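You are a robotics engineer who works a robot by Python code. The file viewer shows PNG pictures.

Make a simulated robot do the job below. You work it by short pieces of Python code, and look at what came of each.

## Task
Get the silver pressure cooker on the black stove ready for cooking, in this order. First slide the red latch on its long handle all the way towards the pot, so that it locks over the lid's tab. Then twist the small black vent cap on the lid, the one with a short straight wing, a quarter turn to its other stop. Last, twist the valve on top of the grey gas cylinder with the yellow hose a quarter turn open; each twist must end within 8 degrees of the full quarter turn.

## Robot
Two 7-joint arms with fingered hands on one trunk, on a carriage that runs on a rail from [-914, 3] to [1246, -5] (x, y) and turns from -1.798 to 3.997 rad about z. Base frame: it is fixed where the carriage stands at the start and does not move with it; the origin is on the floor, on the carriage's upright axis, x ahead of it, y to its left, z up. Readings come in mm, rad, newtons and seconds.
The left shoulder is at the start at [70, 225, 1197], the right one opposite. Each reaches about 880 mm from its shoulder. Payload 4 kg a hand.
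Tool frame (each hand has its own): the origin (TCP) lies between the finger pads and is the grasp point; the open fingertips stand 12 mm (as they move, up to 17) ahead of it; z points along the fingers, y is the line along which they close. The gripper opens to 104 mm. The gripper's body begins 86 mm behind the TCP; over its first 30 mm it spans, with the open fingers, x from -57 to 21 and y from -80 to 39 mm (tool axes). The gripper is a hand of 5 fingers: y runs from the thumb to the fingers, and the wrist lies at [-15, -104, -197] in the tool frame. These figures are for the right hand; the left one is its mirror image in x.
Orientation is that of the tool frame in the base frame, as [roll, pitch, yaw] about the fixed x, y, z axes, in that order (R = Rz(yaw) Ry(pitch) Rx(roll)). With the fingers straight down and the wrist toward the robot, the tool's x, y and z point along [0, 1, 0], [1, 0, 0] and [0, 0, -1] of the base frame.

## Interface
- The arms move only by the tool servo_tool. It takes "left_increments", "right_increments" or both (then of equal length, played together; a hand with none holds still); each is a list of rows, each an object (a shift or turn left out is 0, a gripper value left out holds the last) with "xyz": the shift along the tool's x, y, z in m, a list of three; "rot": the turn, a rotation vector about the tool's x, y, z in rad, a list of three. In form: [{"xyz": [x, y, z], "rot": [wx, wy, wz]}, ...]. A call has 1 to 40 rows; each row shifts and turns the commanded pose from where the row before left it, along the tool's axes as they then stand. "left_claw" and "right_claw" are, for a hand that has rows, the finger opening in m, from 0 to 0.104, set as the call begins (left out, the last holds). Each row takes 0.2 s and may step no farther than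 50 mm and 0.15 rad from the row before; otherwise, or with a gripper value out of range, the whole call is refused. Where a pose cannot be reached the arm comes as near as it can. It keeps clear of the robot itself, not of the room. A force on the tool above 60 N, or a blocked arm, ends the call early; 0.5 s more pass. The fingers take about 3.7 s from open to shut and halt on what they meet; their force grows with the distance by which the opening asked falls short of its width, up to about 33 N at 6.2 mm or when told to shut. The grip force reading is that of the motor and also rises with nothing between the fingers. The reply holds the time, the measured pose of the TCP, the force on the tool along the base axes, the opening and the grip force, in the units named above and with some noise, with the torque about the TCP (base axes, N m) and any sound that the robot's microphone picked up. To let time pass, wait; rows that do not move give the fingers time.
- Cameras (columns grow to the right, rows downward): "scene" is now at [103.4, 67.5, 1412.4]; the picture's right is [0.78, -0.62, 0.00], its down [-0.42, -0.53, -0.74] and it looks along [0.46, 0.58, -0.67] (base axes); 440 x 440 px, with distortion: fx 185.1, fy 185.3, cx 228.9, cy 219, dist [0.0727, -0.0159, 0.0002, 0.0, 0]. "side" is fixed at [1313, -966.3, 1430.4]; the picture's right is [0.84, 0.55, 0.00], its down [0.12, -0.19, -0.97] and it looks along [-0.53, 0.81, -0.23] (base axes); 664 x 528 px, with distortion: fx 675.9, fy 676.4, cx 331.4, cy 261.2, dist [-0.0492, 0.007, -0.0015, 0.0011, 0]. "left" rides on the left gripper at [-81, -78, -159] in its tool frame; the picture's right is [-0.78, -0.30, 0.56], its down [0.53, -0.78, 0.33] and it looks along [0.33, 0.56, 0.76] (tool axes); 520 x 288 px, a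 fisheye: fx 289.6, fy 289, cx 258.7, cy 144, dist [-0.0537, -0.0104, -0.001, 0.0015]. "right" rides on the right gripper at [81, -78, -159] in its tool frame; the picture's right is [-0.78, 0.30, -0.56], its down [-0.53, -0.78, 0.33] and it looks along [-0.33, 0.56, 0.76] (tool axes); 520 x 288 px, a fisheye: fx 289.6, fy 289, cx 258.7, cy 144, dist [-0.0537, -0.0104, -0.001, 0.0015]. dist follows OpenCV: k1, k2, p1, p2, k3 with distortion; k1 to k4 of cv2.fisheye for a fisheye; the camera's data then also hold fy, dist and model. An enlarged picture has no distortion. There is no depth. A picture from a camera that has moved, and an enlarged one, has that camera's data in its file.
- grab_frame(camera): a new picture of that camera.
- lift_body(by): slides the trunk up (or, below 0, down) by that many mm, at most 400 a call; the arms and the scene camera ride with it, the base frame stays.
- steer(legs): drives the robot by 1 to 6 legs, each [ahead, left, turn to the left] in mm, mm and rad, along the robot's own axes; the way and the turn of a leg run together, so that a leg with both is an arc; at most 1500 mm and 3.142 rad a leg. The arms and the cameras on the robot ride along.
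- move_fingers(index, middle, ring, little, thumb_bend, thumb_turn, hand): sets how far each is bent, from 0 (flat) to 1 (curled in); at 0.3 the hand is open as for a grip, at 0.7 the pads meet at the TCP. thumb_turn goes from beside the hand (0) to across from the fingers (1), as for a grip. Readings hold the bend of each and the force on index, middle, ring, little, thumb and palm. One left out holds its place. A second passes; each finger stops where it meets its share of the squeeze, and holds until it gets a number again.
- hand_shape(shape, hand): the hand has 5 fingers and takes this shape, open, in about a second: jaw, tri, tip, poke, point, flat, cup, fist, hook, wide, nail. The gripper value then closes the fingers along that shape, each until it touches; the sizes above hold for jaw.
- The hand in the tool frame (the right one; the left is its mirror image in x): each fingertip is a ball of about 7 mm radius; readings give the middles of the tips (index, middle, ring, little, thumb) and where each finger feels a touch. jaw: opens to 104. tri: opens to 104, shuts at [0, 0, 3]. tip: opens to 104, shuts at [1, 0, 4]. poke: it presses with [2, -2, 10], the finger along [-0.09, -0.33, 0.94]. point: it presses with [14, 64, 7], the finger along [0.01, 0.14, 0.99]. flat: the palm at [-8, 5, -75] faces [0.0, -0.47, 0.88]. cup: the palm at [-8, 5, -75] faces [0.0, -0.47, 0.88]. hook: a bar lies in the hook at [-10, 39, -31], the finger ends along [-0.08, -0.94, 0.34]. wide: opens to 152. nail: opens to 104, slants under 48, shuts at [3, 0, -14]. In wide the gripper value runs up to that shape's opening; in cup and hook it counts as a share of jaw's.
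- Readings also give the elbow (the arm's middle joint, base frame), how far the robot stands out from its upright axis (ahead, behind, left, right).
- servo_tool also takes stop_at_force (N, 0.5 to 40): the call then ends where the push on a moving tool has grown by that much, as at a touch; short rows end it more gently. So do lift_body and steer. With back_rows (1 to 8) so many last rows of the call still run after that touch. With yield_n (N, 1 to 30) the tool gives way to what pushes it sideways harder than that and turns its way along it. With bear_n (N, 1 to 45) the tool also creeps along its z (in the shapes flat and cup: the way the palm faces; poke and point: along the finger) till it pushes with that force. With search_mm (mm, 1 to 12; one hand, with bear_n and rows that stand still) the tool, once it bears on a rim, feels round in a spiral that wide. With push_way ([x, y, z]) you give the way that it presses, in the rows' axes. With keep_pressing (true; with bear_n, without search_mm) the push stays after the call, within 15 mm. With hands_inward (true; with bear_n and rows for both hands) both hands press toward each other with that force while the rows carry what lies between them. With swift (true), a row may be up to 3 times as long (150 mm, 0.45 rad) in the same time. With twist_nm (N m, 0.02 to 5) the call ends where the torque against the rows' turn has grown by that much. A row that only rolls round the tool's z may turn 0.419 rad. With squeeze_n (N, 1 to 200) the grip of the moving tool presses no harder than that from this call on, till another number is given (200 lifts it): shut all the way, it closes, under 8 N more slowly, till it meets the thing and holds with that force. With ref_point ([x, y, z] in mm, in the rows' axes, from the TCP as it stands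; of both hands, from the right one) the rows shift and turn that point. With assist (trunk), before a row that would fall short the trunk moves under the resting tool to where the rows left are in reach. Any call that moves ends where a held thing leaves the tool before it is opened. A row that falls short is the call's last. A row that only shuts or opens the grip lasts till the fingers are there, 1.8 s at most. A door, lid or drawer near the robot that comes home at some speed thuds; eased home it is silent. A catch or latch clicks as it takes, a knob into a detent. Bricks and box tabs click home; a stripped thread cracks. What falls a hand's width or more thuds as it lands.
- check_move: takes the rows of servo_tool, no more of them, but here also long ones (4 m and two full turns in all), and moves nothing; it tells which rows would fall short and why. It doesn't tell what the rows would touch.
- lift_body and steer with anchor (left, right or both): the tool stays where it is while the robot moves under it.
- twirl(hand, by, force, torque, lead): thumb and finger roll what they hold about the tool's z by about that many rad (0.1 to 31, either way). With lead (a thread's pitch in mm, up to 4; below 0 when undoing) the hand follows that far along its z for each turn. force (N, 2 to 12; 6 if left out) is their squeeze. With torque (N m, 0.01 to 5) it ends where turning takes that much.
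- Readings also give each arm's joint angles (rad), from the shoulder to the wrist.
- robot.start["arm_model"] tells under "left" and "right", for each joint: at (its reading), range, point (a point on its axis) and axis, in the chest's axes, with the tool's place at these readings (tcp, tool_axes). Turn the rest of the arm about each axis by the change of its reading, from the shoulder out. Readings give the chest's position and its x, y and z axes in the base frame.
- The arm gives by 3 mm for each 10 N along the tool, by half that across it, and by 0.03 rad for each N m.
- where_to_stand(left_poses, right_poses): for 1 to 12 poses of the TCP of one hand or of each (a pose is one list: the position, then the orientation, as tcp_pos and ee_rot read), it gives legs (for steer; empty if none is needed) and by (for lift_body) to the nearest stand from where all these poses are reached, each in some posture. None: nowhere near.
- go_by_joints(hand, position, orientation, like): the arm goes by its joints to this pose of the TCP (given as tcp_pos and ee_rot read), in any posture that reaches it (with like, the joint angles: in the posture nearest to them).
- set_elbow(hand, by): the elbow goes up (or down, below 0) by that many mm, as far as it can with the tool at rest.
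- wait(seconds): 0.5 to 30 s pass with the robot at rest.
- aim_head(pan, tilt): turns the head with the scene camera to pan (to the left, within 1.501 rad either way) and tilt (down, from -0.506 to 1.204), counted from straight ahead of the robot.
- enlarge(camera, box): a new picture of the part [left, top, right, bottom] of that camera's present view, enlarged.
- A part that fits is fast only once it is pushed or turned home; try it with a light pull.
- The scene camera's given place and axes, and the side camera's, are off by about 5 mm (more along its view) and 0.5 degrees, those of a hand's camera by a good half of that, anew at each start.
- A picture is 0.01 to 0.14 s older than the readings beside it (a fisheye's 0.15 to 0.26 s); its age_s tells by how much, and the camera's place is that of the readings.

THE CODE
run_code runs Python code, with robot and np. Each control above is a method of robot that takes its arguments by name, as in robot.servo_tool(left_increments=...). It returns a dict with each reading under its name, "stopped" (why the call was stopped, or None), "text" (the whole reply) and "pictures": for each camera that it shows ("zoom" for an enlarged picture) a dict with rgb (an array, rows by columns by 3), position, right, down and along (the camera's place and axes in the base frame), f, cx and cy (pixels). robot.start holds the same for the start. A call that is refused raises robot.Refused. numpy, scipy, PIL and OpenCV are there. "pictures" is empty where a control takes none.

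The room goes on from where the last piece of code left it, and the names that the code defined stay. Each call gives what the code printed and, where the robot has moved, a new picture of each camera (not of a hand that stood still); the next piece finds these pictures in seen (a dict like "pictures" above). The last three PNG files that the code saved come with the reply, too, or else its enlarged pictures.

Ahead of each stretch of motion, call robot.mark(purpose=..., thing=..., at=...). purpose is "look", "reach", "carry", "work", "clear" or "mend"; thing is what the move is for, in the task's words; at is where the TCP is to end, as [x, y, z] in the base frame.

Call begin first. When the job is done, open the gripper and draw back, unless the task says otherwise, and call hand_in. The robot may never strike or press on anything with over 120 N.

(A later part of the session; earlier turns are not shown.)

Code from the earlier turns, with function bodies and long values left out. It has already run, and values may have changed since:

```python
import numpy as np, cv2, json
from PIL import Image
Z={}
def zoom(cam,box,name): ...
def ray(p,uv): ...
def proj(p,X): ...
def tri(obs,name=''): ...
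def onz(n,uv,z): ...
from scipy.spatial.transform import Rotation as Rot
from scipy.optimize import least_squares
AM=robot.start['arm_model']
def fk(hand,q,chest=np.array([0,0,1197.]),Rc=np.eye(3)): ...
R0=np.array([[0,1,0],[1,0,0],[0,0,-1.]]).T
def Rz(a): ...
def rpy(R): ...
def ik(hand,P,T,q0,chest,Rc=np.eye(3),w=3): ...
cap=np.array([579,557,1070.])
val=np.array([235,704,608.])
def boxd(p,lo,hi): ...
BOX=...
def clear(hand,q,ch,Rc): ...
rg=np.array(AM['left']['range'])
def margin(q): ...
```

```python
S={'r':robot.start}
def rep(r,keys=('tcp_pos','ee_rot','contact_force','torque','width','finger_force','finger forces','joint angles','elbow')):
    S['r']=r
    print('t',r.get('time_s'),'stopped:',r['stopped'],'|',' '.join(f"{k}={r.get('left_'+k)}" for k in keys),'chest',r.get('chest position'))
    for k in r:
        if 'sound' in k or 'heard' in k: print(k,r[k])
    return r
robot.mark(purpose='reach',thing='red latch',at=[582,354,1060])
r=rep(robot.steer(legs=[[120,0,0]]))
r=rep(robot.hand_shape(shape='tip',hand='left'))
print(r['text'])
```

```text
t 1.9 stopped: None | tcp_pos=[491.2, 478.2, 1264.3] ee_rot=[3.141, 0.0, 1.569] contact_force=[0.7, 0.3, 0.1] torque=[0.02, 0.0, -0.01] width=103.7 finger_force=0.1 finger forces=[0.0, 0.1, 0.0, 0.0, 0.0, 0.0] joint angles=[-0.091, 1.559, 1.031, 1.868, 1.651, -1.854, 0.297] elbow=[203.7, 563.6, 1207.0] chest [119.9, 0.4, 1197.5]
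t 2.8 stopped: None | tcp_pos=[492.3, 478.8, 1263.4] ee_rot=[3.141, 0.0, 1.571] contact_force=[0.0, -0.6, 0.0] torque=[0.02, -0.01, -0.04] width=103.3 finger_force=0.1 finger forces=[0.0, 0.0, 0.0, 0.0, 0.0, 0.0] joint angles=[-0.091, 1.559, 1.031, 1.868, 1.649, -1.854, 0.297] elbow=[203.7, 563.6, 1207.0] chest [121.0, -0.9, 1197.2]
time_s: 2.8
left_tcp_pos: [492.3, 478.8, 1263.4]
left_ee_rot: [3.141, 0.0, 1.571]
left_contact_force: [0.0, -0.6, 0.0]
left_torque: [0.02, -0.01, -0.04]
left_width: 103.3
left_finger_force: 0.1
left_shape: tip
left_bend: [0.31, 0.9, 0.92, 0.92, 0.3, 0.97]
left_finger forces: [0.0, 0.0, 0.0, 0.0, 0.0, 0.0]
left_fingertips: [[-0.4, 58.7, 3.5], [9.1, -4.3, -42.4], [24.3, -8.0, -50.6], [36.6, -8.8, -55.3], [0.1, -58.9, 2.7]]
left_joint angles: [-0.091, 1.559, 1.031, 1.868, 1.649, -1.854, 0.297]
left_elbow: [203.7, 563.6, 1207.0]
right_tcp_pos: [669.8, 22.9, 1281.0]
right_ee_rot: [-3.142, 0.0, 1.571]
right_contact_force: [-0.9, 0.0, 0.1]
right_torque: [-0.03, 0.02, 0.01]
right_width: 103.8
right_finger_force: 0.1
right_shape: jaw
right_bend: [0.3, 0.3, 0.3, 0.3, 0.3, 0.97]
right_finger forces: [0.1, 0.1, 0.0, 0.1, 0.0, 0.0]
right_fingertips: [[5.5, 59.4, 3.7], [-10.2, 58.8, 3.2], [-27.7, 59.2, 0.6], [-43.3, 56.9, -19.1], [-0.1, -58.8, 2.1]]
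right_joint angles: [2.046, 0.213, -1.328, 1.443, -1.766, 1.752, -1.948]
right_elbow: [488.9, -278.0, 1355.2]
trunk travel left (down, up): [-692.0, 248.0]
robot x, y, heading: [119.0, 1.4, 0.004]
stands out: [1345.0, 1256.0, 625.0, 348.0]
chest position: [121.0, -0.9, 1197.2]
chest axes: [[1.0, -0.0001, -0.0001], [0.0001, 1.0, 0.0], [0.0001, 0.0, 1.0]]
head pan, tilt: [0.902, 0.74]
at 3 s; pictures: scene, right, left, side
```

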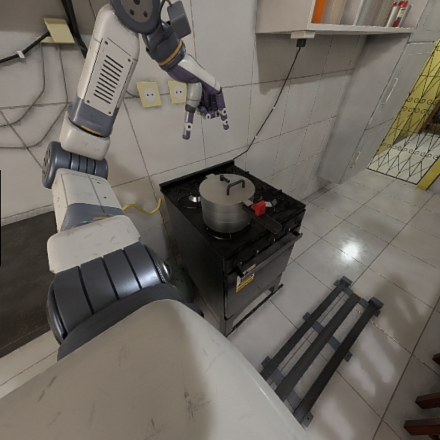

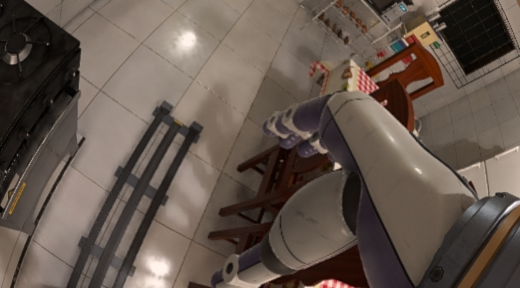

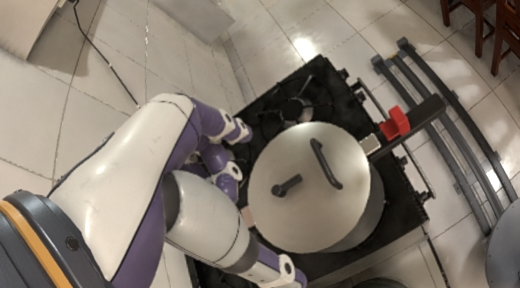

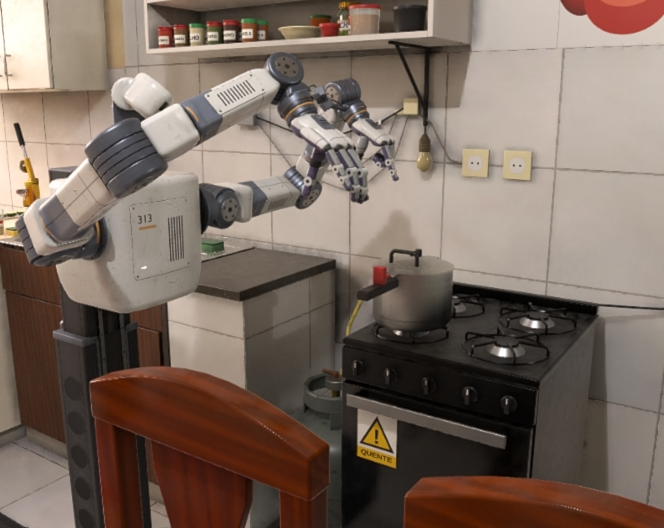

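```python
for k,v in seen.items(): Z[k+'_1']=v
zoom('left',[262,160,312,210],'l4')
zoom('left',[352,95,422,165],'l5')
zoom('left',[235,105,395,265],'l6');
```

```text
l4 (520, 520, 3) {'position': array([ 413.9,  398.4, 1423.8]), 'right': array([-0.3 , -0.78, -0.56]), 'down': array([-0.78,  0.53, -0.33]), 'along': array([ 0.56,  0.34, -0.76]), 'f': 1939.8, 'cx': 63.8, 'cy': -23.2, 'age_s': 0.24}
l5 (520, 520, 3) {'position': array([ 413.9,  398.4, 1423.8]), 'right': array([-0.3 , -0.78, -0.56]), 'down': array([-0.78,  0.53, -0.33]), 'along': array([ 0.56,  0.34, -0.76]), 'f': 1621.3, 'cx': -545.6, 'cy': 352.1, 'age_s': 0.24}
l6 (520, 520, 3) {'position': array([ 413.9,  398.4, 1423.8]), 'right': array([-0.3 , -0.78, -0.56]), 'down': array([-0.78,  0.53, -0.33]), 'along': array([ 0.56,  0.34, -0.76]), 'f': 798.9, 'cx': 70.3, 'cy': 119.5, 'age_s': 0.24}
at 3 s; pictures: l4.png, l5.png, l6.png
```

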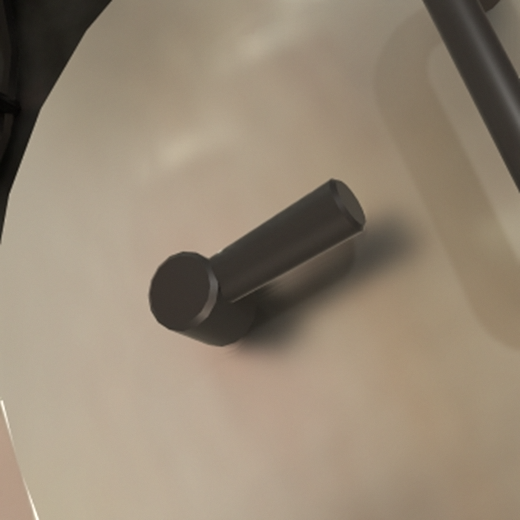

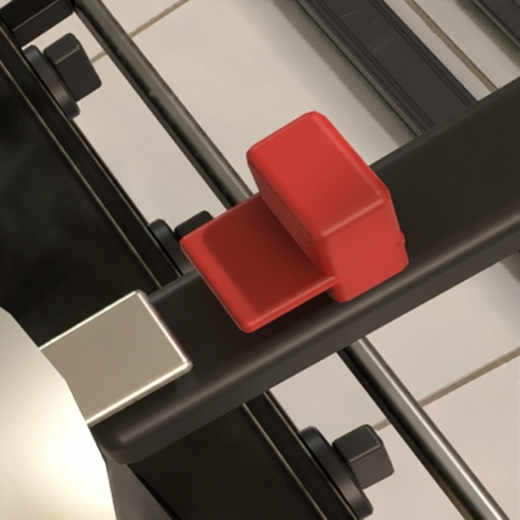

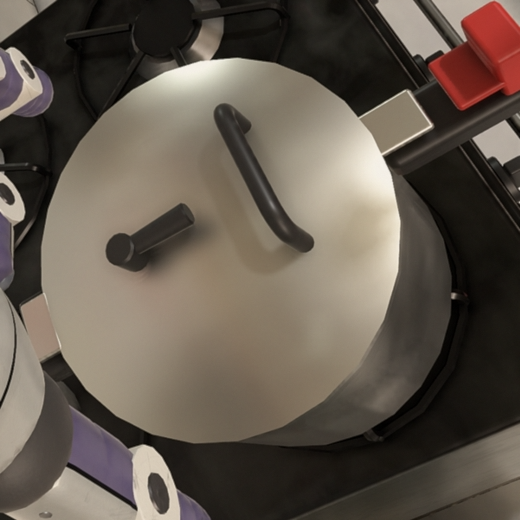

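```python
zoom('scene',[213,167,249,203],'s6')
zoom('scene',[238,188,274,224],'s7')
zoom('scene',[175,90,235,150],'s8');
```

```text
s6 (440, 440, 3) {'position': array([ 225.4,   66.5, 1412.3]), 'right': array([ 0.78, -0.62, -0.  ]), 'down': array([-0.42, -0.53, -0.74]), 'along': array([ 0.46,  0.58, -0.67]), 'f': 2265.3, 'cx': 194.3, 'cy': 633.8, 'age_s': 0.021}
s7 (440, 440, 3) {'position': array([ 225.4,   66.5, 1412.3]), 'right': array([ 0.78, -0.62, -0.  ]), 'down': array([-0.42, -0.53, -0.74]), 'along': array([ 0.46,  0.58, -0.67]), 'f': 2270.1, 'cx': -111.3, 'cy': 379.1, 'age_s': 0.021}
s8 (440, 440, 3) {'position': array([ 225.4,   66.5, 1412.3]), 'right': array([ 0.78, -0.62, -0.  ]), 'down': array([-0.42, -0.53, -0.74]), 'along': array([ 0.46,  0.58, -0.67]), 'f': 1377.6, 'cx': 394.9, 'cy': 938.4, 'age_s': 0.021}
at 3 s; pictures: s6.png, s7.png, s8.png
```

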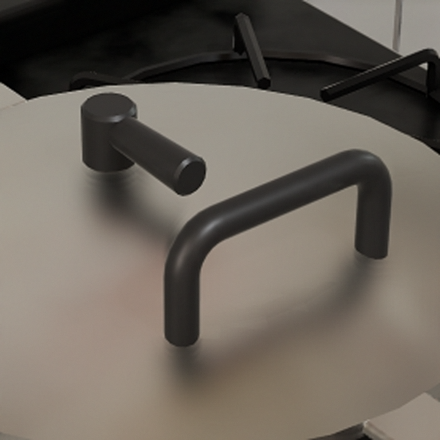

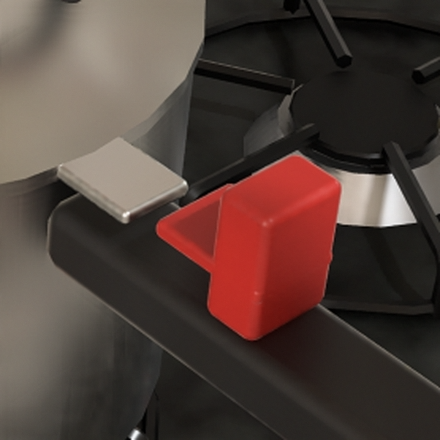

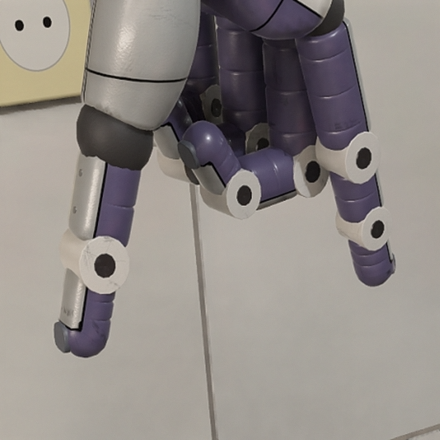

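```python
def pose(r,h='left'):
    return np.array(r[h+'_tcp_pos'],float),Rot.from_euler('xyz',r[h+'_ee_rot']).as_matrix()
def tips(r,h='left'):
    P,T=pose(r,h);return P+np.array(r[h+'_fingertips'])@T.T
r1=S['r']
def overlay(name,pts,rad=None,col=(0,255,0)):
    p=Z[name];im=np.ascontiguousarray(p['rgb']).copy()
    for X in pts:
        uv=proj(p,X)
        if np.abs(uv).max()>5000: continue
        cv2.drawMarker(im,tuple(int(round(a)) for a in uv),col,cv2.MARKER_CROSS,8,1)
        if rad:
            dep=(np.array(X)-p['position'])@p['along']
            cv2.circle(im,tuple(int(round(a)) for a in uv),int(round(rad*p['f']/dep)),col,1)
    Image.fromarray(im).save(name+'.png')
zoom('left',[215,105,265,155],'l7');overlay('l7',tips(r1)[[0,4]],7)
zoom('left',[265,238,315,288],'l8');overlay('l8',tips(r1)[[0,4]],7)
zoom('side',[295,130,405,215],'d4');overlay('d4',np.r_[tips(r1)[[0,4]],tips(r1,'right')],7)
print(tips(r1)[[0,4]],[proj(Z['s8'],X) for X in tips(r1)[[0,4]]])
```

```text
l7 (520, 520, 3) {'position': array([ 413.9,  398.4, 1423.8]), 'right': array([-0.3 , -0.78, -0.56]), 'down': array([-0.78,  0.53, -0.33]), 'along': array([ 0.56,  0.34, -0.76]), 'f': 1939.8, 'cx': 387.3, 'cy': 355.5, 'age_s': 0.24}
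l8 (520, 520, 3) {'position': array([ 413.9,  398.4, 1423.8]), 'right': array([-0.3 , -0.78, -0.56]), 'down': array([-0.78,  0.53, -0.33]), 'along': array([ 0.56,  0.34, -0.76]), 'f': 1939.8, 'cx': 24.6, 'cy': -616.4, 'age_s': 0.24}
d4 (524, 664, 3) {'position': array([1313. , -966.3, 1430.4]), 'right': array([0.84, 0.55, 0.  ]), 'down': array([ 0.12, -0.19, -0.97]), 'along': array([-0.53,  0.81, -0.23]), 'f': 4075.3, 'cx': 219.7, 'cy': 796.5, 'age_s': 0.079}
[[ 551.    478.41 1259.93]
 [ 433.4   478.89 1260.67]] [array([394.85, 259.47]), array([102.66, 328.21])]
at 3 s; pictures: l7.png, l8.png, d4.png
```

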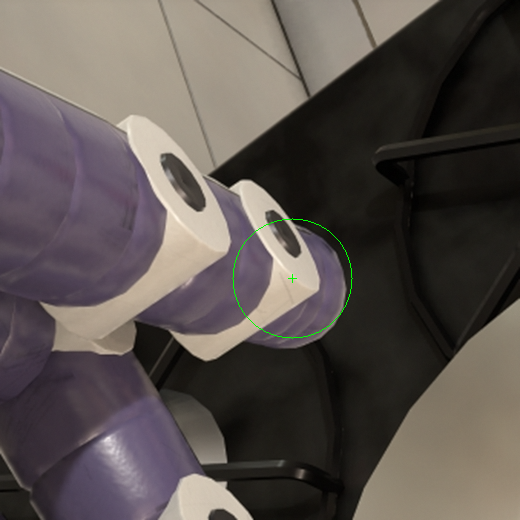

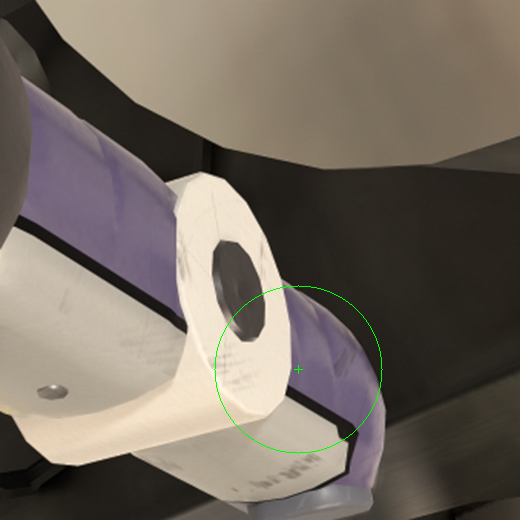

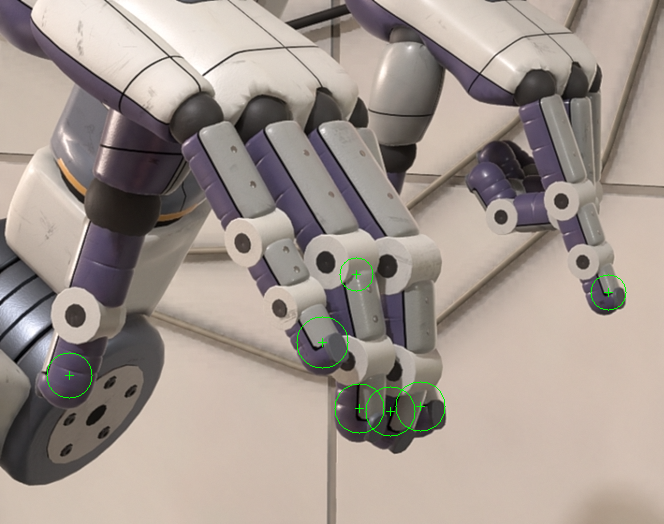

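```python
def camof(n):
    if n.startswith('scene') or (n[0]=='s' and n[1].isdigit()): return 0
    if n.startswith('side') or n[0]=='d': return 1
    if n[0]=='l': return 2
    return 3
E=np.zeros((4,6))
def corr(n,E_=None):
    e=(E if E_ is None else E_)[camof(n)];p=dict(Z[n])
    C=np.c_[p['right'],p['down'],p['along']]
    p['position']=p['position']+C@e[:3];C2=C@Rot.from_rotvec(e[3:]).as_matrix()
    p['right'],p['down'],p['along']=C2.T
    return p
OBS={
'latch':[('s2',(307,93)),('l2',(205,201)),('d1',(232,203)),('r1',(88,209)),('l5',(316,171)),('s7',(281,187))],
'tabN':[('s2',(145,128)),('l2',(135,348)),('l5',(189,365)),('s7',(127,214))],
'tabF':[('s2',(197,102)),('l2',(106,307)),('d1',(333,280)),('r1',(32,173)),('l5',(139,292)),('s7',(186,184))],
'cap':[('s1',(106,50)),('d1',(550,58)),('l4',(180,291)),('s6',(108,105))],
'wing':[('s1',(192,112)),('l1',(208,264)),('l4',(349,204)),('s6',(191,177))],
'noseN':[('s2',(182,137)),('l2',(168,318)),('l5',(245,328)),('s7',(158,227))],
'valve':[('s3',(188,191)),('l3',(141,489)),('d2',(404,111))],
'notch':[('s3',(250,301)),('l3',(301,431)),('d2',(281,274))],
}
t1=tips(r1);t1r=tips(r1,'right')
KN=[('s8',(371,269),t1[0],0.7),('s8',(87,338),t1[4],0.7),('l7',(285,288),t1[0],0.7),('d4',(604,298),t1[0],0.7),('d4',(66,381),t1r[4],0.8),('d4',(358,413),t1r[2],0.8)]
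def ba():
    global E,PT
    names=list(OBS);X0=[]
    import io,contextlib
    with contextlib.redirect_stdout(io.StringIO()):
        for k in names: X0.append(tri(OBS[k]))
    sig=np.array([[4,4,6,.007,.007,.007]]*2+[[2,2,3,.004,.004,.004]]*2)
    def rr(n,uv,X,E_):
        p=corr(n,E_);o,d=ray(p,uv);return np.cross(X-o,d)
    def f(x):
        E_=x[:24].reshape(4,6)*sig;X=x[24:].reshape(-1,3);r=[x[:24]]
        for k,Xk in zip(names,X):
            for n,uv in OBS[k]: r.append(rr(n,uv,Xk,E_)/0.7)
        for n,uv,Xk,s in KN: r.append(rr(n,uv,Xk,E_)/s)
        return np.concatenate(r)
    s=least_squares(f,np.r_[np.zeros(24),np.ravel(X0)],loss='soft_l1',f_scale=2)
    E=s.x[:24].reshape(4,6)*sig;PT=dict(zip(names,s.x[24:].reshape(-1,3)))
    print(E[:,:3].round(1).tolist(),np.degrees(E[:,3:]).round(2).tolist())
    for k in names: print(k,PT[k],[round(float(np.linalg.norm(rr(n,uv,PT[k],E))),1) for n,uv in OBS[k]])
    print([round(float(np.linalg.norm(rr(n,uv,X,E))),1) for n,uv,X,_ in KN])
ba()
def onzc(n,uv,z):
    o,d=ray(corr(n),uv);return o+d*(z-o[2])/d[2]
zt=PT['latch'][2]
for uv in [(247,153),(315,109),(388,193),(321,238)]: print(onzc('l5',uv,zt-1))
```

```text
[[6.0, 2.2, -7.2], [-0.1, 0.0, -5.0], [1.5, -0.7, -0.6], [0.2, 1.9, 1.7]] [[0.21, 0.11, 0.12], [0.06, 0.02, 0.11], [0.16, -0.2, -0.16], [-0.11, 0.03, -0.16]]
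latch [ 583.41  349.77 1071.01] [0.3, 0.8, 0.4, 0.6, 0.6, 0.3]
tabN [ 572.53  392.04 1041.45] [0.2, 0.6, 0.4, 0.4]
tabF [ 594.61  391.73 1041.37] [0.2, 0.3, 0.6, 0.4, 0.7, 0.1]
cap [ 584.4   550.41 1076.91] [0.3, 0.3, 0.5, 0.3]
wing [ 584.68  510.58 1070.82] [0.4, 0.5, 0.3, 0.1]
noseN [ 570.95  378.05 1046.67] [0.1, 0.5, 0.5, 0.3]
valve [238.21 699.43 616.07] [0.2, 0.4, 0.6]
notch [236.31 598.16 569.67] [0.0, 0.3, 0.3]
[1.2, 0.6, 0.3, 0.2, 0.3, 0.6]
[ 596.84  357.85 1070.01]
[ 597.34  341.84 1070.01]
[ 571.85  341.61 1070.01]
[ 570.71  356.93 1070.01]
at 3 s; pictures: none, as the robot has not moved
```

```python
def rows_from(poses,P,T):
    rows=[]
    for Pn,Tn in poses:
        rows.append({'xyz':[float(a) for a in T.T@(Pn-P)/1000],'rot':[float(a) for a in Rot.from_matrix(T.T@Tn).as_rotvec()]})
        P,T=Pn,Tn
    return rows
from scipy.special import comb
def bez(C,n=300):
    C=np.array(C,float);k=len(C)-1;t=np.linspace(0,1,n)[:,None]
    return sum(comb(k,i)*t**i*(1-t)**(k-i)*C[i] for i in range(k+1))
def path(P,T,ctrl,T1=None,step=25,rstep=0.11,rot_span=(0,1)):
    B=bez([P]+list(ctrl));L=np.r_[0,np.cumsum(np.linalg.norm(np.diff(B,axis=0),axis=1))]
    rv=Rot.from_matrix((T if T1 is None else T1)@T.T).as_rotvec()
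    n=int(max(2,np.ceil(1.3*L[-1]/step),np.ceil(1.3*np.linalg.norm(rv)/rstep/(rot_span[1]-rot_span[0]))))
    u=(np.arange(n)+.5)/n;v=np.clip(np.minimum(u,1-u)/0.23,0,1);s=np.cumsum(v)/v.sum()
    out=[]
    for si in s:
        Pn=np.array([np.interp(si*L[-1],L,B[:,j]) for j in range(3)])
        f=np.clip((si-rot_span[0])/(rot_span[1]-rot_span[0]),0,1)
        out.append((Pn,Rot.from_rotvec(rv*f).as_matrix()@T))
    return out
P,T=pose(S['r'])
G=np.array([583.8,349.3,1063.])
ps=path(P,T,[G+[0,0,130],G+[0,0,90],G],R0,step=28)
rows=rows_from(ps,P,T)
print(len(rows),robot.check_move(left_increments=rows)['text'])
robot.mark(purpose='reach',thing='red latch',at=G.tolist())
r=rep(robot.servo_tool(left_increments=rows,left_claw=0.046))
print(r['left_fingertips'])
```

```text
14 every row is in reach
left fingertips at the last pose, as now bent (base frame): [[641.0, 349.0, 1061.0], [579.0, 358.0, 1106.0], [575.0, 374.0, 1115.0], [574.0, 385.0, 1120.0], [524.0, 349.0, 1062.0]]
t 6.1 stopped: None | tcp_pos=[583.6, 349.6, 1063.7] ee_rot=[3.141, 0.0, 1.569] contact_force=[-0.1, 0.0, 0.4] torque=[0.04, -0.02, 0.02] width=44.4 finger_force=0.1 finger forces=[0.0, 0.0, 0.0, 0.0, 0.0, 0.0] joint angles=[-0.45, 1.674, 0.632, 2.236, 1.307, -1.176, 0.798] elbow=[227.3, 559.2, 1231.4] chest [120.8, -0.9, 1197.2]
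[[0.4, 29.6, 4.0], [9.1, -3.6, -47.2], [25.2, -7.0, -55.1], [35.8, -8.1, -62.1], [-0.4, -31.5, 3.4]]
at 6 s; pictures: scene, left, side
```

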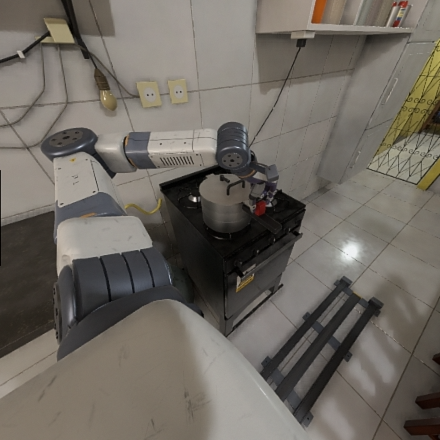

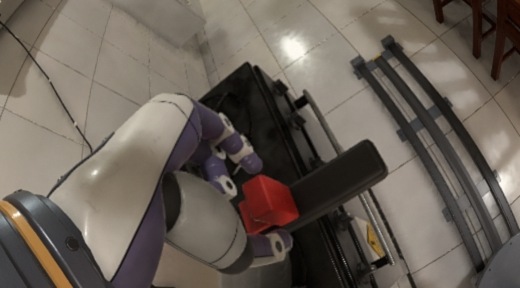

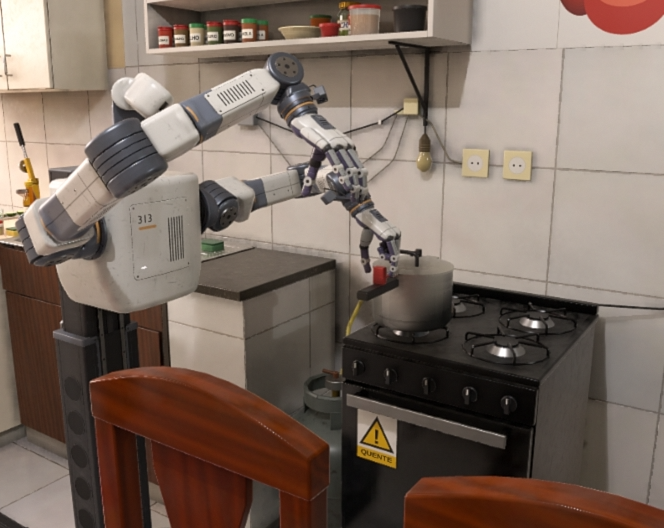

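```python
def zoom(cam,box,name):
    r=robot.enlarge(camera=cam,box=[int(b) for b in box]);p=r['pictures']['zoom'];Z[name]=p
    Image.fromarray(p['rgb']).save(name+'.png');return p
def overlay(name,pts,rad=None,col=(0,255,0),extra=()):
    p=corr(name);im=np.ascontiguousarray(p['rgb']).copy()
    for X in list(pts)+list(extra):
        uv=proj(p,X)
        if np.abs(uv).max()>5000: continue
        cv2.drawMarker(im,tuple(int(round(a)) for a in uv),col,cv2.MARKER_CROSS,8,1)
    for X in pts:
        uv=proj(p,X)
        if rad and np.abs(uv).max()<5000:
            dep=(np.array(X)-p['position'])@p['along']
            cv2.circle(im,tuple(int(round(a)) for a in uv),int(round(rad*p['f']/dep)),col,1)
    Image.fromarray(im).save(name+'.png')
r2=S['r'];tp=tips(r2)[[0,4]];print(tp)
ex=[PT['latch']]
zoom('left',[215,145,325,255],'l9');overlay('l9',tp,7,extra=ex)
zoom('side',[352,242,432,306],'d5');overlay('d5',tp,7,extra=ex)
zoom('scene',[238,186,280,228],'s9');overlay('s9',tp,7,extra=ex)
```

```text
[[ 613.2   349.95 1059.72]
 [ 552.1   349.26 1060.28]]
at 6 s; pictures: l9.png, d5.png, s9.png
```

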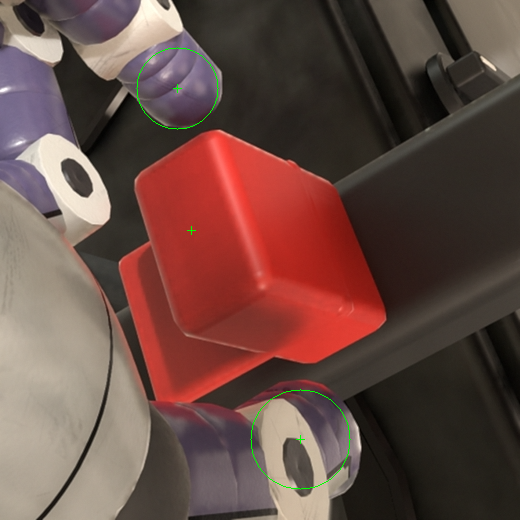

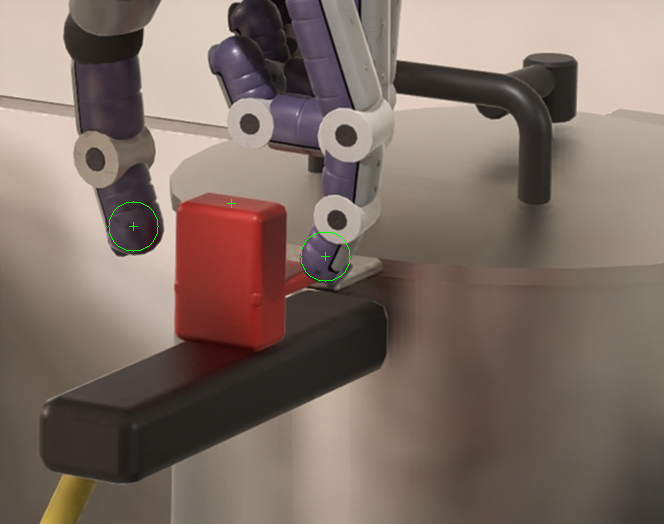

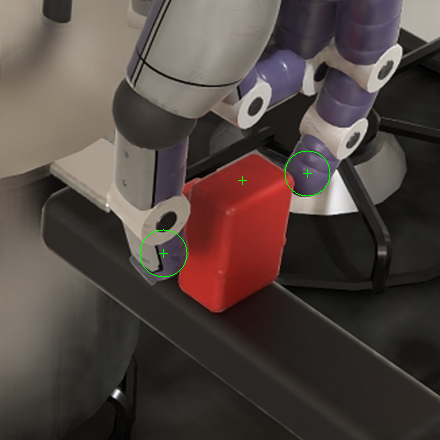

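```python
OBS['latch'].append(('l9',(201,232)))
KN+= [('l9',(181,85),tp[0],0.7),('d5',(134,228),tp[1],0.7),('d5',(325,257),tp[0],0.7),('s9',(312,173),tp[0],0.7)]
robot.mark(purpose='work',thing='red latch',at=[584,380,1063])
r=rep(robot.servo_tool(left_increments=[{'xyz':[-0.0008,0.0006,0]}]+[{'xyz':[0,0,0]}]*4,left_claw=0.0,squeeze_n=12))
print(r['left_fingertips'])
if r['left_width']>20 and r['left_finger forces'][0]>3:
    r=rep(robot.servo_tool(left_increments=[{'xyz':[0.002,0,0]}]+[{'xyz':[0.003,0,0]}]*6,stop_at_force=7))
    print(r['text'][:300])
```

```text
t 8.7 stopped: None | tcp_pos=[582.8, 348.9, 1064.1] ee_rot=[3.141, 0.0, 1.571] contact_force=[-1.4, 2.0, -0.5] torque=[0.02, -0.01, 0.02] width=24.1 finger_force=11.6 finger forces=[9.8, 0.1, 0.0, 0.1, 11.0, 0.0] joint angles=[-0.454, 1.682, 0.63, 2.234, 1.307, -1.171, 0.803] elbow=[226.9, 560.8, 1234.0] chest [120.6, -0.5, 1197.2]
[[-0.8, 17.4, 4.3], [8.1, -2.2, -58.3], [25.1, -5.8, -63.6], [37.0, -5.8, -71.0], [0.5, -20.0, 3.8]]
t 10.4 stopped: None | tcp_pos=[583.8, 367.7, 1063.6] ee_rot=[3.141, 0.0, 1.569] contact_force=[-0.5, -2.2, 0.4] torque=[0.03, 0.0, -0.02] width=24.5 finger_force=12.2 finger forces=[10.7, 0.1, 0.0, 0.1, 11.2, 0.0] joint angles=[-0.429, 1.616, 0.628, 2.203, 1.314, -1.201, 0.714] elbow=[215.2, 564.4, 1215.4] chest [120.7, -1.1, 1197.2]
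time_s: 10.4
left_tcp_pos: [583.8, 367.7, 1063.6]
left_ee_rot: [3.141, 0.0, 1.569]
left_contact_force: [-0.5, -2.2, 0.4]
left_torque: [0.03, 0.0, -0.02]
left_width: 24.5
left_finger_force: 12.2
left_shape: tip
left_bend: [0.62, 1.0, 1.0, 1.0, 0.61, 1.0]
left_finger forces: [10.7, 0.1, 0.0, 0.1, 11.2
at 10 s; pictures: scene, left, side
```

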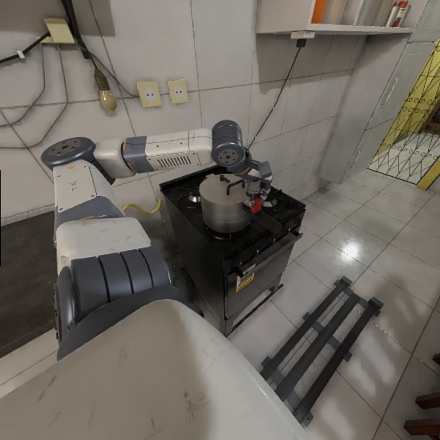

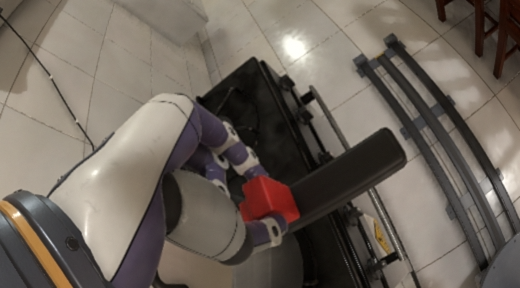

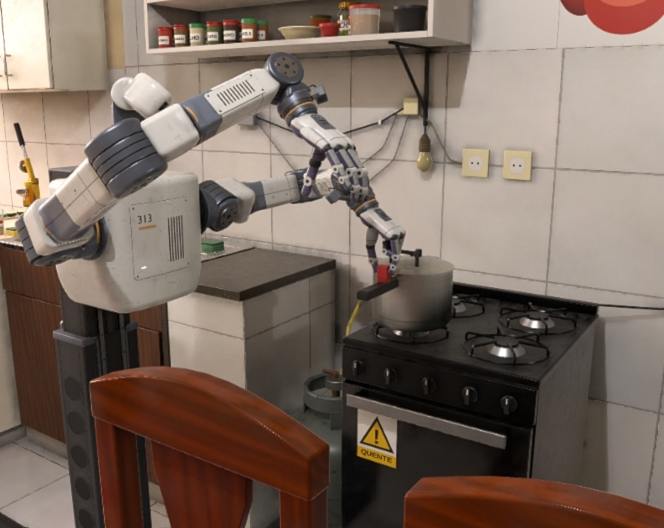

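```python
r=rep(robot.servo_tool(left_increments=[{'xyz':[0.0012,0,0]}]*16,stop_at_force=3.5))
print(r['text'][:200],r['text'][-300:])
zoom('left',[215,145,325,255],'l10')
zoom('side',[352,242,432,306],'d6');overlay('d6',[],extra=[PT['cap'],PT['tabF']])
zoom('scene',[236,184,278,226],'s10');overlay('s10',[],extra=[PT['tabN']])
```

```text
t 14.1 stopped: None | tcp_pos=[583.7, 386.7, 1063.8] ee_rot=[3.141, 0.0, 1.571] contact_force=[-0.3, -3.2, -0.5] torque=[-0.03, 0.01, 0.02] width=24.8 finger_force=12.3 finger forces=[10.9, 0.1, 0.1, 0.1, 11.2, 0.0] joint angles=[-0.41, 1.56, 0.634, 2.169, 1.319, -1.229, 0.635] elbow=[208.2, 564.3, 1198.3] chest [121.4, -0.6, 1197.1]
time_s: 14.1
left_tcp_pos: [583.7, 386.7, 1063.8]
left_ee_rot: [3.141, 0.0, 1.571]
left_contact_force: [-0.3, -3.2, -0.5]
left_torque: [-0.03, 0.01, 0.02]
left_width: 24.8
left_finger_force: 12.3
left 's z of: [3.491, -2.618]
trunk travel left (down, up): [-692.0, 248.0]
robot x, y, heading: [119.0, 1.4, 0.004]
stands out: [1345.0, 1256.0, 631.0, 349.0]
chest position: [121.4, -0.6, 1197.1]
chest axes: [[1.0, -0.0001, 0.0], [0.0001, 1.0, 0.0006], [0.0, -0.0006, 1.0]]
head pan, tilt: [0.902, 0.74]
at 14 s; pictures: scene, left, side, l10.png, d6.png, s10.png
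```

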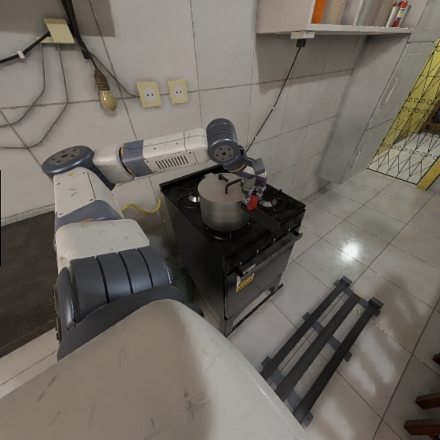

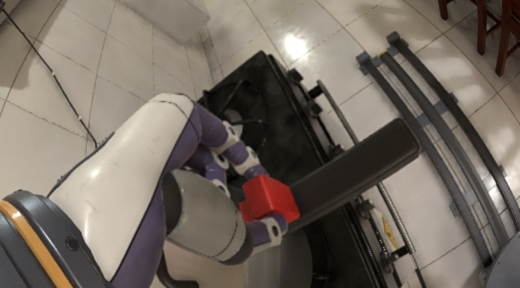

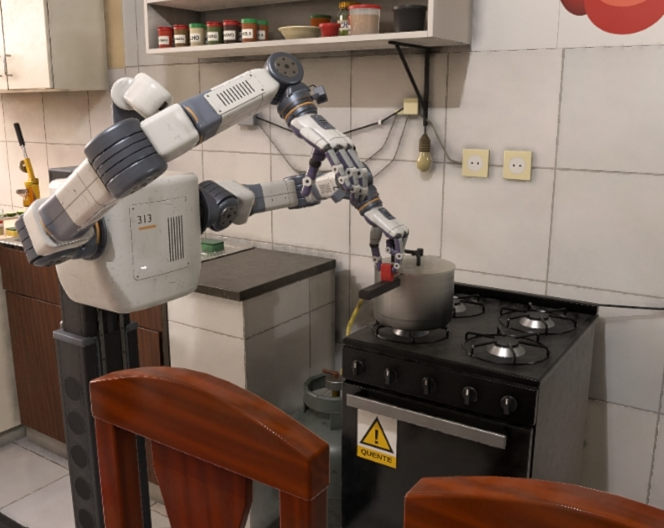

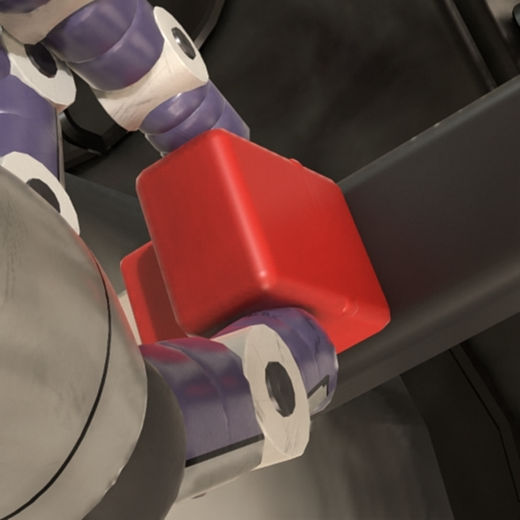

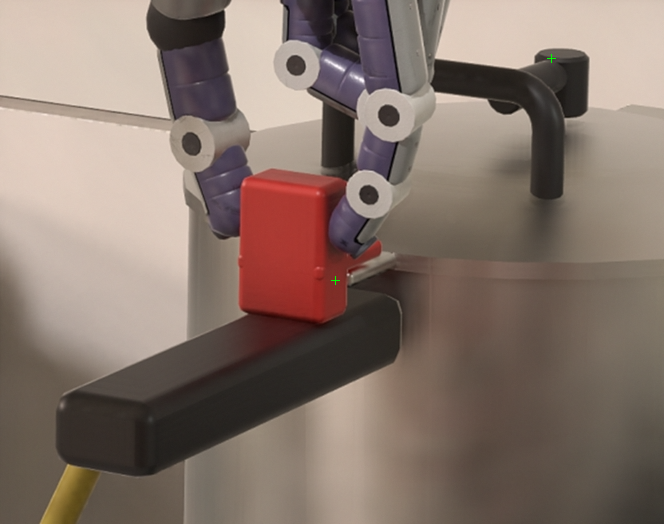

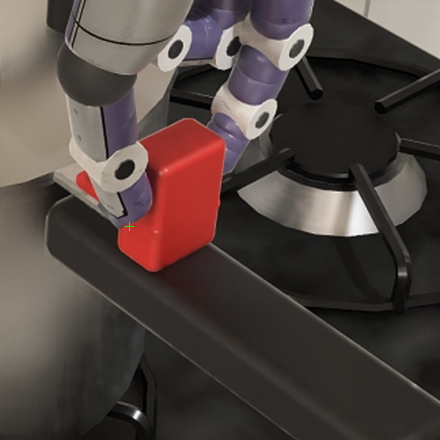

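```python
r3=S['r'];print(r3['text'])
for k,v in seen.items(): Z[k+'_3']=v
def shift_y(n,X,uv):
    s=least_squares(lambda d:proj(corr(n),X+[0,d[0],0])-uv,[0.]);return s.x[0],s.fun
def track(a,b,box):
    A=cv2.cvtColor(Z[a]['rgb'],cv2.COLOR_RGB2GRAY);B=cv2.cvtColor(Z[b]['rgb'],cv2.COLOR_RGB2GRAY)
    g=lambda I:cv2.magnitude(cv2.Sobel(I.astype('f4'),-1,1,0),cv2.Sobel(I.astype('f4'),-1,0,1))
    A,B=g(A),g(B);l,t,r_,b_=box
    m=cv2.matchTemplate(B,A[t:b_,l:r_],cv2.TM_CCOEFF_NORMED);_,mx,_,(x,y)=cv2.minMaxLoc(m)
    sub=lambda a,b,c:0.5*(a-c)/(a-2*b+c)
    return np.array([x-l+sub(*m[y,x-1:x+2]),y-t+sub(*m[y-1:y+2,x])]),mx
for nm,X,box in [('cap',PT['cap'],(515,45,590,80)),('hend',np.array([584,268,1020.]),(32,385,110,470)),('root',np.array([598,410,1020.]),(355,325,398,385)),('latch',PT['latch'],(180,186,270,215)),('latchb',PT['latch']-[0,0,40],(168,305,280,358))]:
    d,mx=track('d1','d6',box);print(nm,d,round(mx,2),shift_y('d6',X,proj(corr('d1'),X)+d))
zoom('side',[372,255,408,291],'d7')
zoom('left',[340,100,440,200],'l11')
zoom('scene',[236,192,262,218],'s11');
```

```text
time_s: 14.1
left_tcp_pos: [583.7, 386.7, 1063.8]
left_ee_rot: [3.141, 0.0, 1.571]
left_contact_force: [-0.3, -3.2, -0.5]
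left_torque: [-0.03, 0.01, 0.02]
left_width: 24.8
left_finger_force: 12.3
left_shape: tip
left_bend: [0.62, 1.0, 1.0, 1.0, 0.61, 1.0]
left_finger forces: [10.9, 0.1, 0.1, 0.1, 11.2, 0.0]
left_fingertips: [[-1.6, 17.5, 3.8], [8.1, -2.4, -58.9], [24.7, -4.6, -66.0], [37.0, -5.8, -71.0], [-1.4, -20.5, 3.4]]
left_touch: [[-0.8, 11.7, 4.8], -, -, -, [-1.5, -14.9, 3.3]]
left_joint angles: [-0.41, 1.56, 0.634, 2.169, 1.319, -1.229, 0.635]
left_elbow: [208.2, 564.3, 1198.3]
right_tcp_pos: [668.8, 21.1, 1282.4]
right_ee_rot: [-3.142, -0.001, 1.571]
right_contact_force: [0.1, -0.6, 0.1]
right_torque: [0.01, 0.01, 0.0]
right_width: 103.8
right_finger_force: 0.0
right_shape: jaw
right_bend: [0.3, 0.3, 0.3, 0.3, 0.3, 0.97]
right_finger forces: [0.0, 0.1, 0.0, 0.0, 0.1, 0.1]
right_fingertips: [[5.5, 59.4, 3.7], [-10.2, 58.8, 3.2], [-27.7, 59.2, 0.6], [-43.3, 56.9, -19.1], [-0.1, -58.8, 2.1]]
right_joint angles: [2.046, 0.213, -1.328, 1.443, -1.766, 1.751, -1.948]
right_elbow: [488.9, -278.0, 1355.2]
left joints allow a turn about the tool's z of: [3.491, -2.618]
trunk travel left (down, up): [-692.0, 248.0]
robot x, y, heading: [119.0, 1.4, 0.004]
stands out: [1345.0, 1256.0, 631.0, 349.0]
chest position: [121.4, -0.6, 1197.1]
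chest axes: [[1.0, -0.0001, 0.0], [0.0001, 1.0, 0.0006], [0.0, -0.0006, 1.0]]
head pan, tilt: [0.902, 0.74]
cap [11.59 -4.54] 0.92 (np.float64(8.132060549197247), array([-0.01, -0.03]))
hend [16.89 -6.45] 0.8 (np.float64(8.723757513112378), array([-0.45, -1.  ]))
root [13.62 -6.27] 0.95 (np.float64(8.458618201975149), array([-0.  , -0.01]))
latch [ 63.33 -24.43] 0.55 (np.float64(36.77360053995911), array([-0.31, -0.78]))
latchb [ 64.02 -27.09] 0.92 (np.float64(37.305994271573915), array([-0.43, -0.98]))
at 14 s; pictures: d7.png, l11.png, s11.png
```

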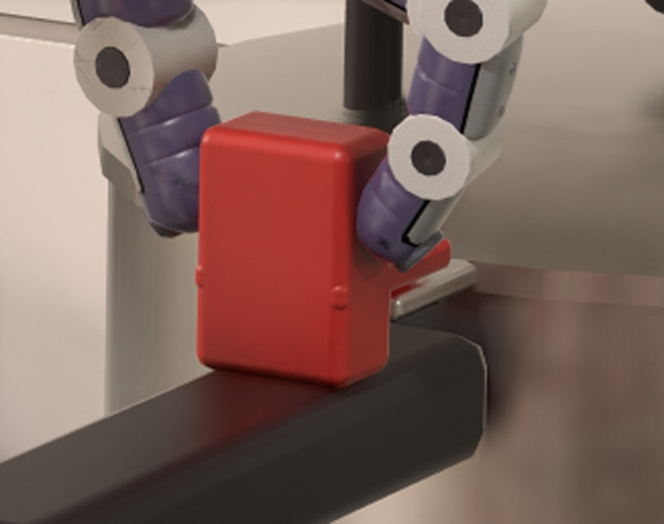

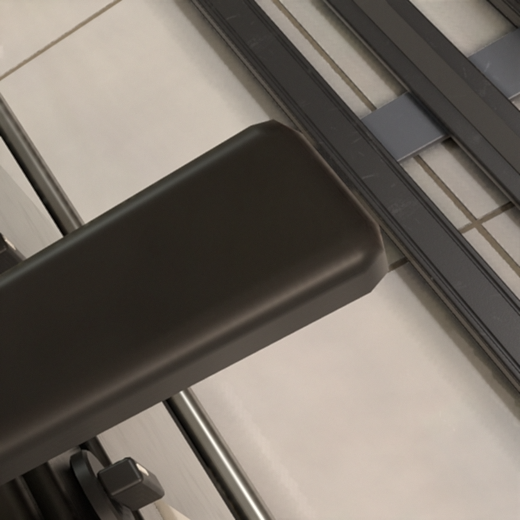

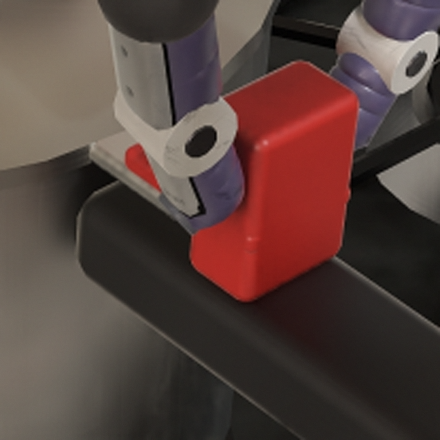

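```python
robot.mark(purpose='work',thing='red latch',at=[584,390,1062])
r=rep(robot.servo_tool(left_increments=[{'xyz':[0.0005,0,0.0008]}]*4+[{'xyz':[0.0005,0,0]}]*2+[{'xyz':[0,0,0]}]*2,stop_at_force=14))
print(r['text'][:700])
zoom('side',[352,242,432,306],'d8')
for nm,X,box in [('cap',PT['cap'],(515,45,590,80)),('hend',np.array([584,268,1020.]),(32,385,110,470)),('root',np.array([598,410,1020.]),(355,325,398,385)),('latchb',PT['latch']-[0,0,40],(168,305,280,358))]:
    d,mx=track('d1','d8',box);print(nm,d,round(mx,2),shift_y('d8',X,proj(corr('d1'),X)+d))
zoom('side',[372,255,408,291],'d9')
zoom('left',[340,100,440,200],'l12');
```

```text
t 15.8 stopped: None | tcp_pos=[583.0, 389.1, 1063.0] ee_rot=[3.139, 0.0, 1.569] contact_force=[0.2, -4.8, 1.4] torque=[-0.03, 0.04, -0.01] width=24.9 finger_force=12.5 finger forces=[11.4, 0.0, 0.0, 0.0, 11.5, 0.0] joint angles=[-0.407, 1.55, 0.635, 2.166, 1.318, -1.232, 0.621] elbow=[208.6, 563.7, 1191.7] chest [121.1, -1.6, 1196.9]
time_s: 15.8
left_tcp_pos: [583.0, 389.1, 1063.0]
left_ee_rot: [3.139, 0.0, 1.569]
left_contact_force: [0.2, -4.8, 1.4]
left_mean force: [-0.2, -5.13, 2.9]
left_torque: [-0.03, 0.04, -0.01]
left_width: 24.9
left_finger_force: 12.5
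left_shape: tip
left_bend: [0.62, 1.0, 1.0, 1.0, 0.61, 1.0]
left_finger forces: [11.4, 0.0, 0.0, 0.0, 11.5, 0.0]
left_fingertips: [[-1.6, 17.5, 3.8], [8.1, -2.4, -58.9], [24.7, -4.6, -66.0], [37.0, -5.8, -71.0], [-0.9, -18.9, 2.6]]
left_touch: [[-0.5, 14.2, 4.2], -, -, -, [-0.2, -13.8, 3.1]]
left_joint angles: [-0.407, 1.55, 0.635, 2.166, 1.318, -1.232, 0.621]
left_elbow: [208.6, 563.7, 1191.7]
right_tcp_pos: [668.5, 20.9, 1281.3]
right_ee_rot: [-3.142, -0.001, 1.5
cap [14.95 -5.89] 0.99 (np.float64(10.516469651059637), array([-0.  , -0.01]))
hend [22.09 -8.32] 0.8 (np.float64(11.405163327497826), array([-0.63, -1.4 ]))
root [17.78 -7.96] 0.95 (np.float64(11.003256727834238), array([-0.09, -0.2 ]))
latchb [ 68.48 -28.81] 0.9 (np.float64(39.91688393919126), array([-0.52, -1.19]))
at 16 s; pictures: scene, side, d8.png, d9.png, l12.png
```

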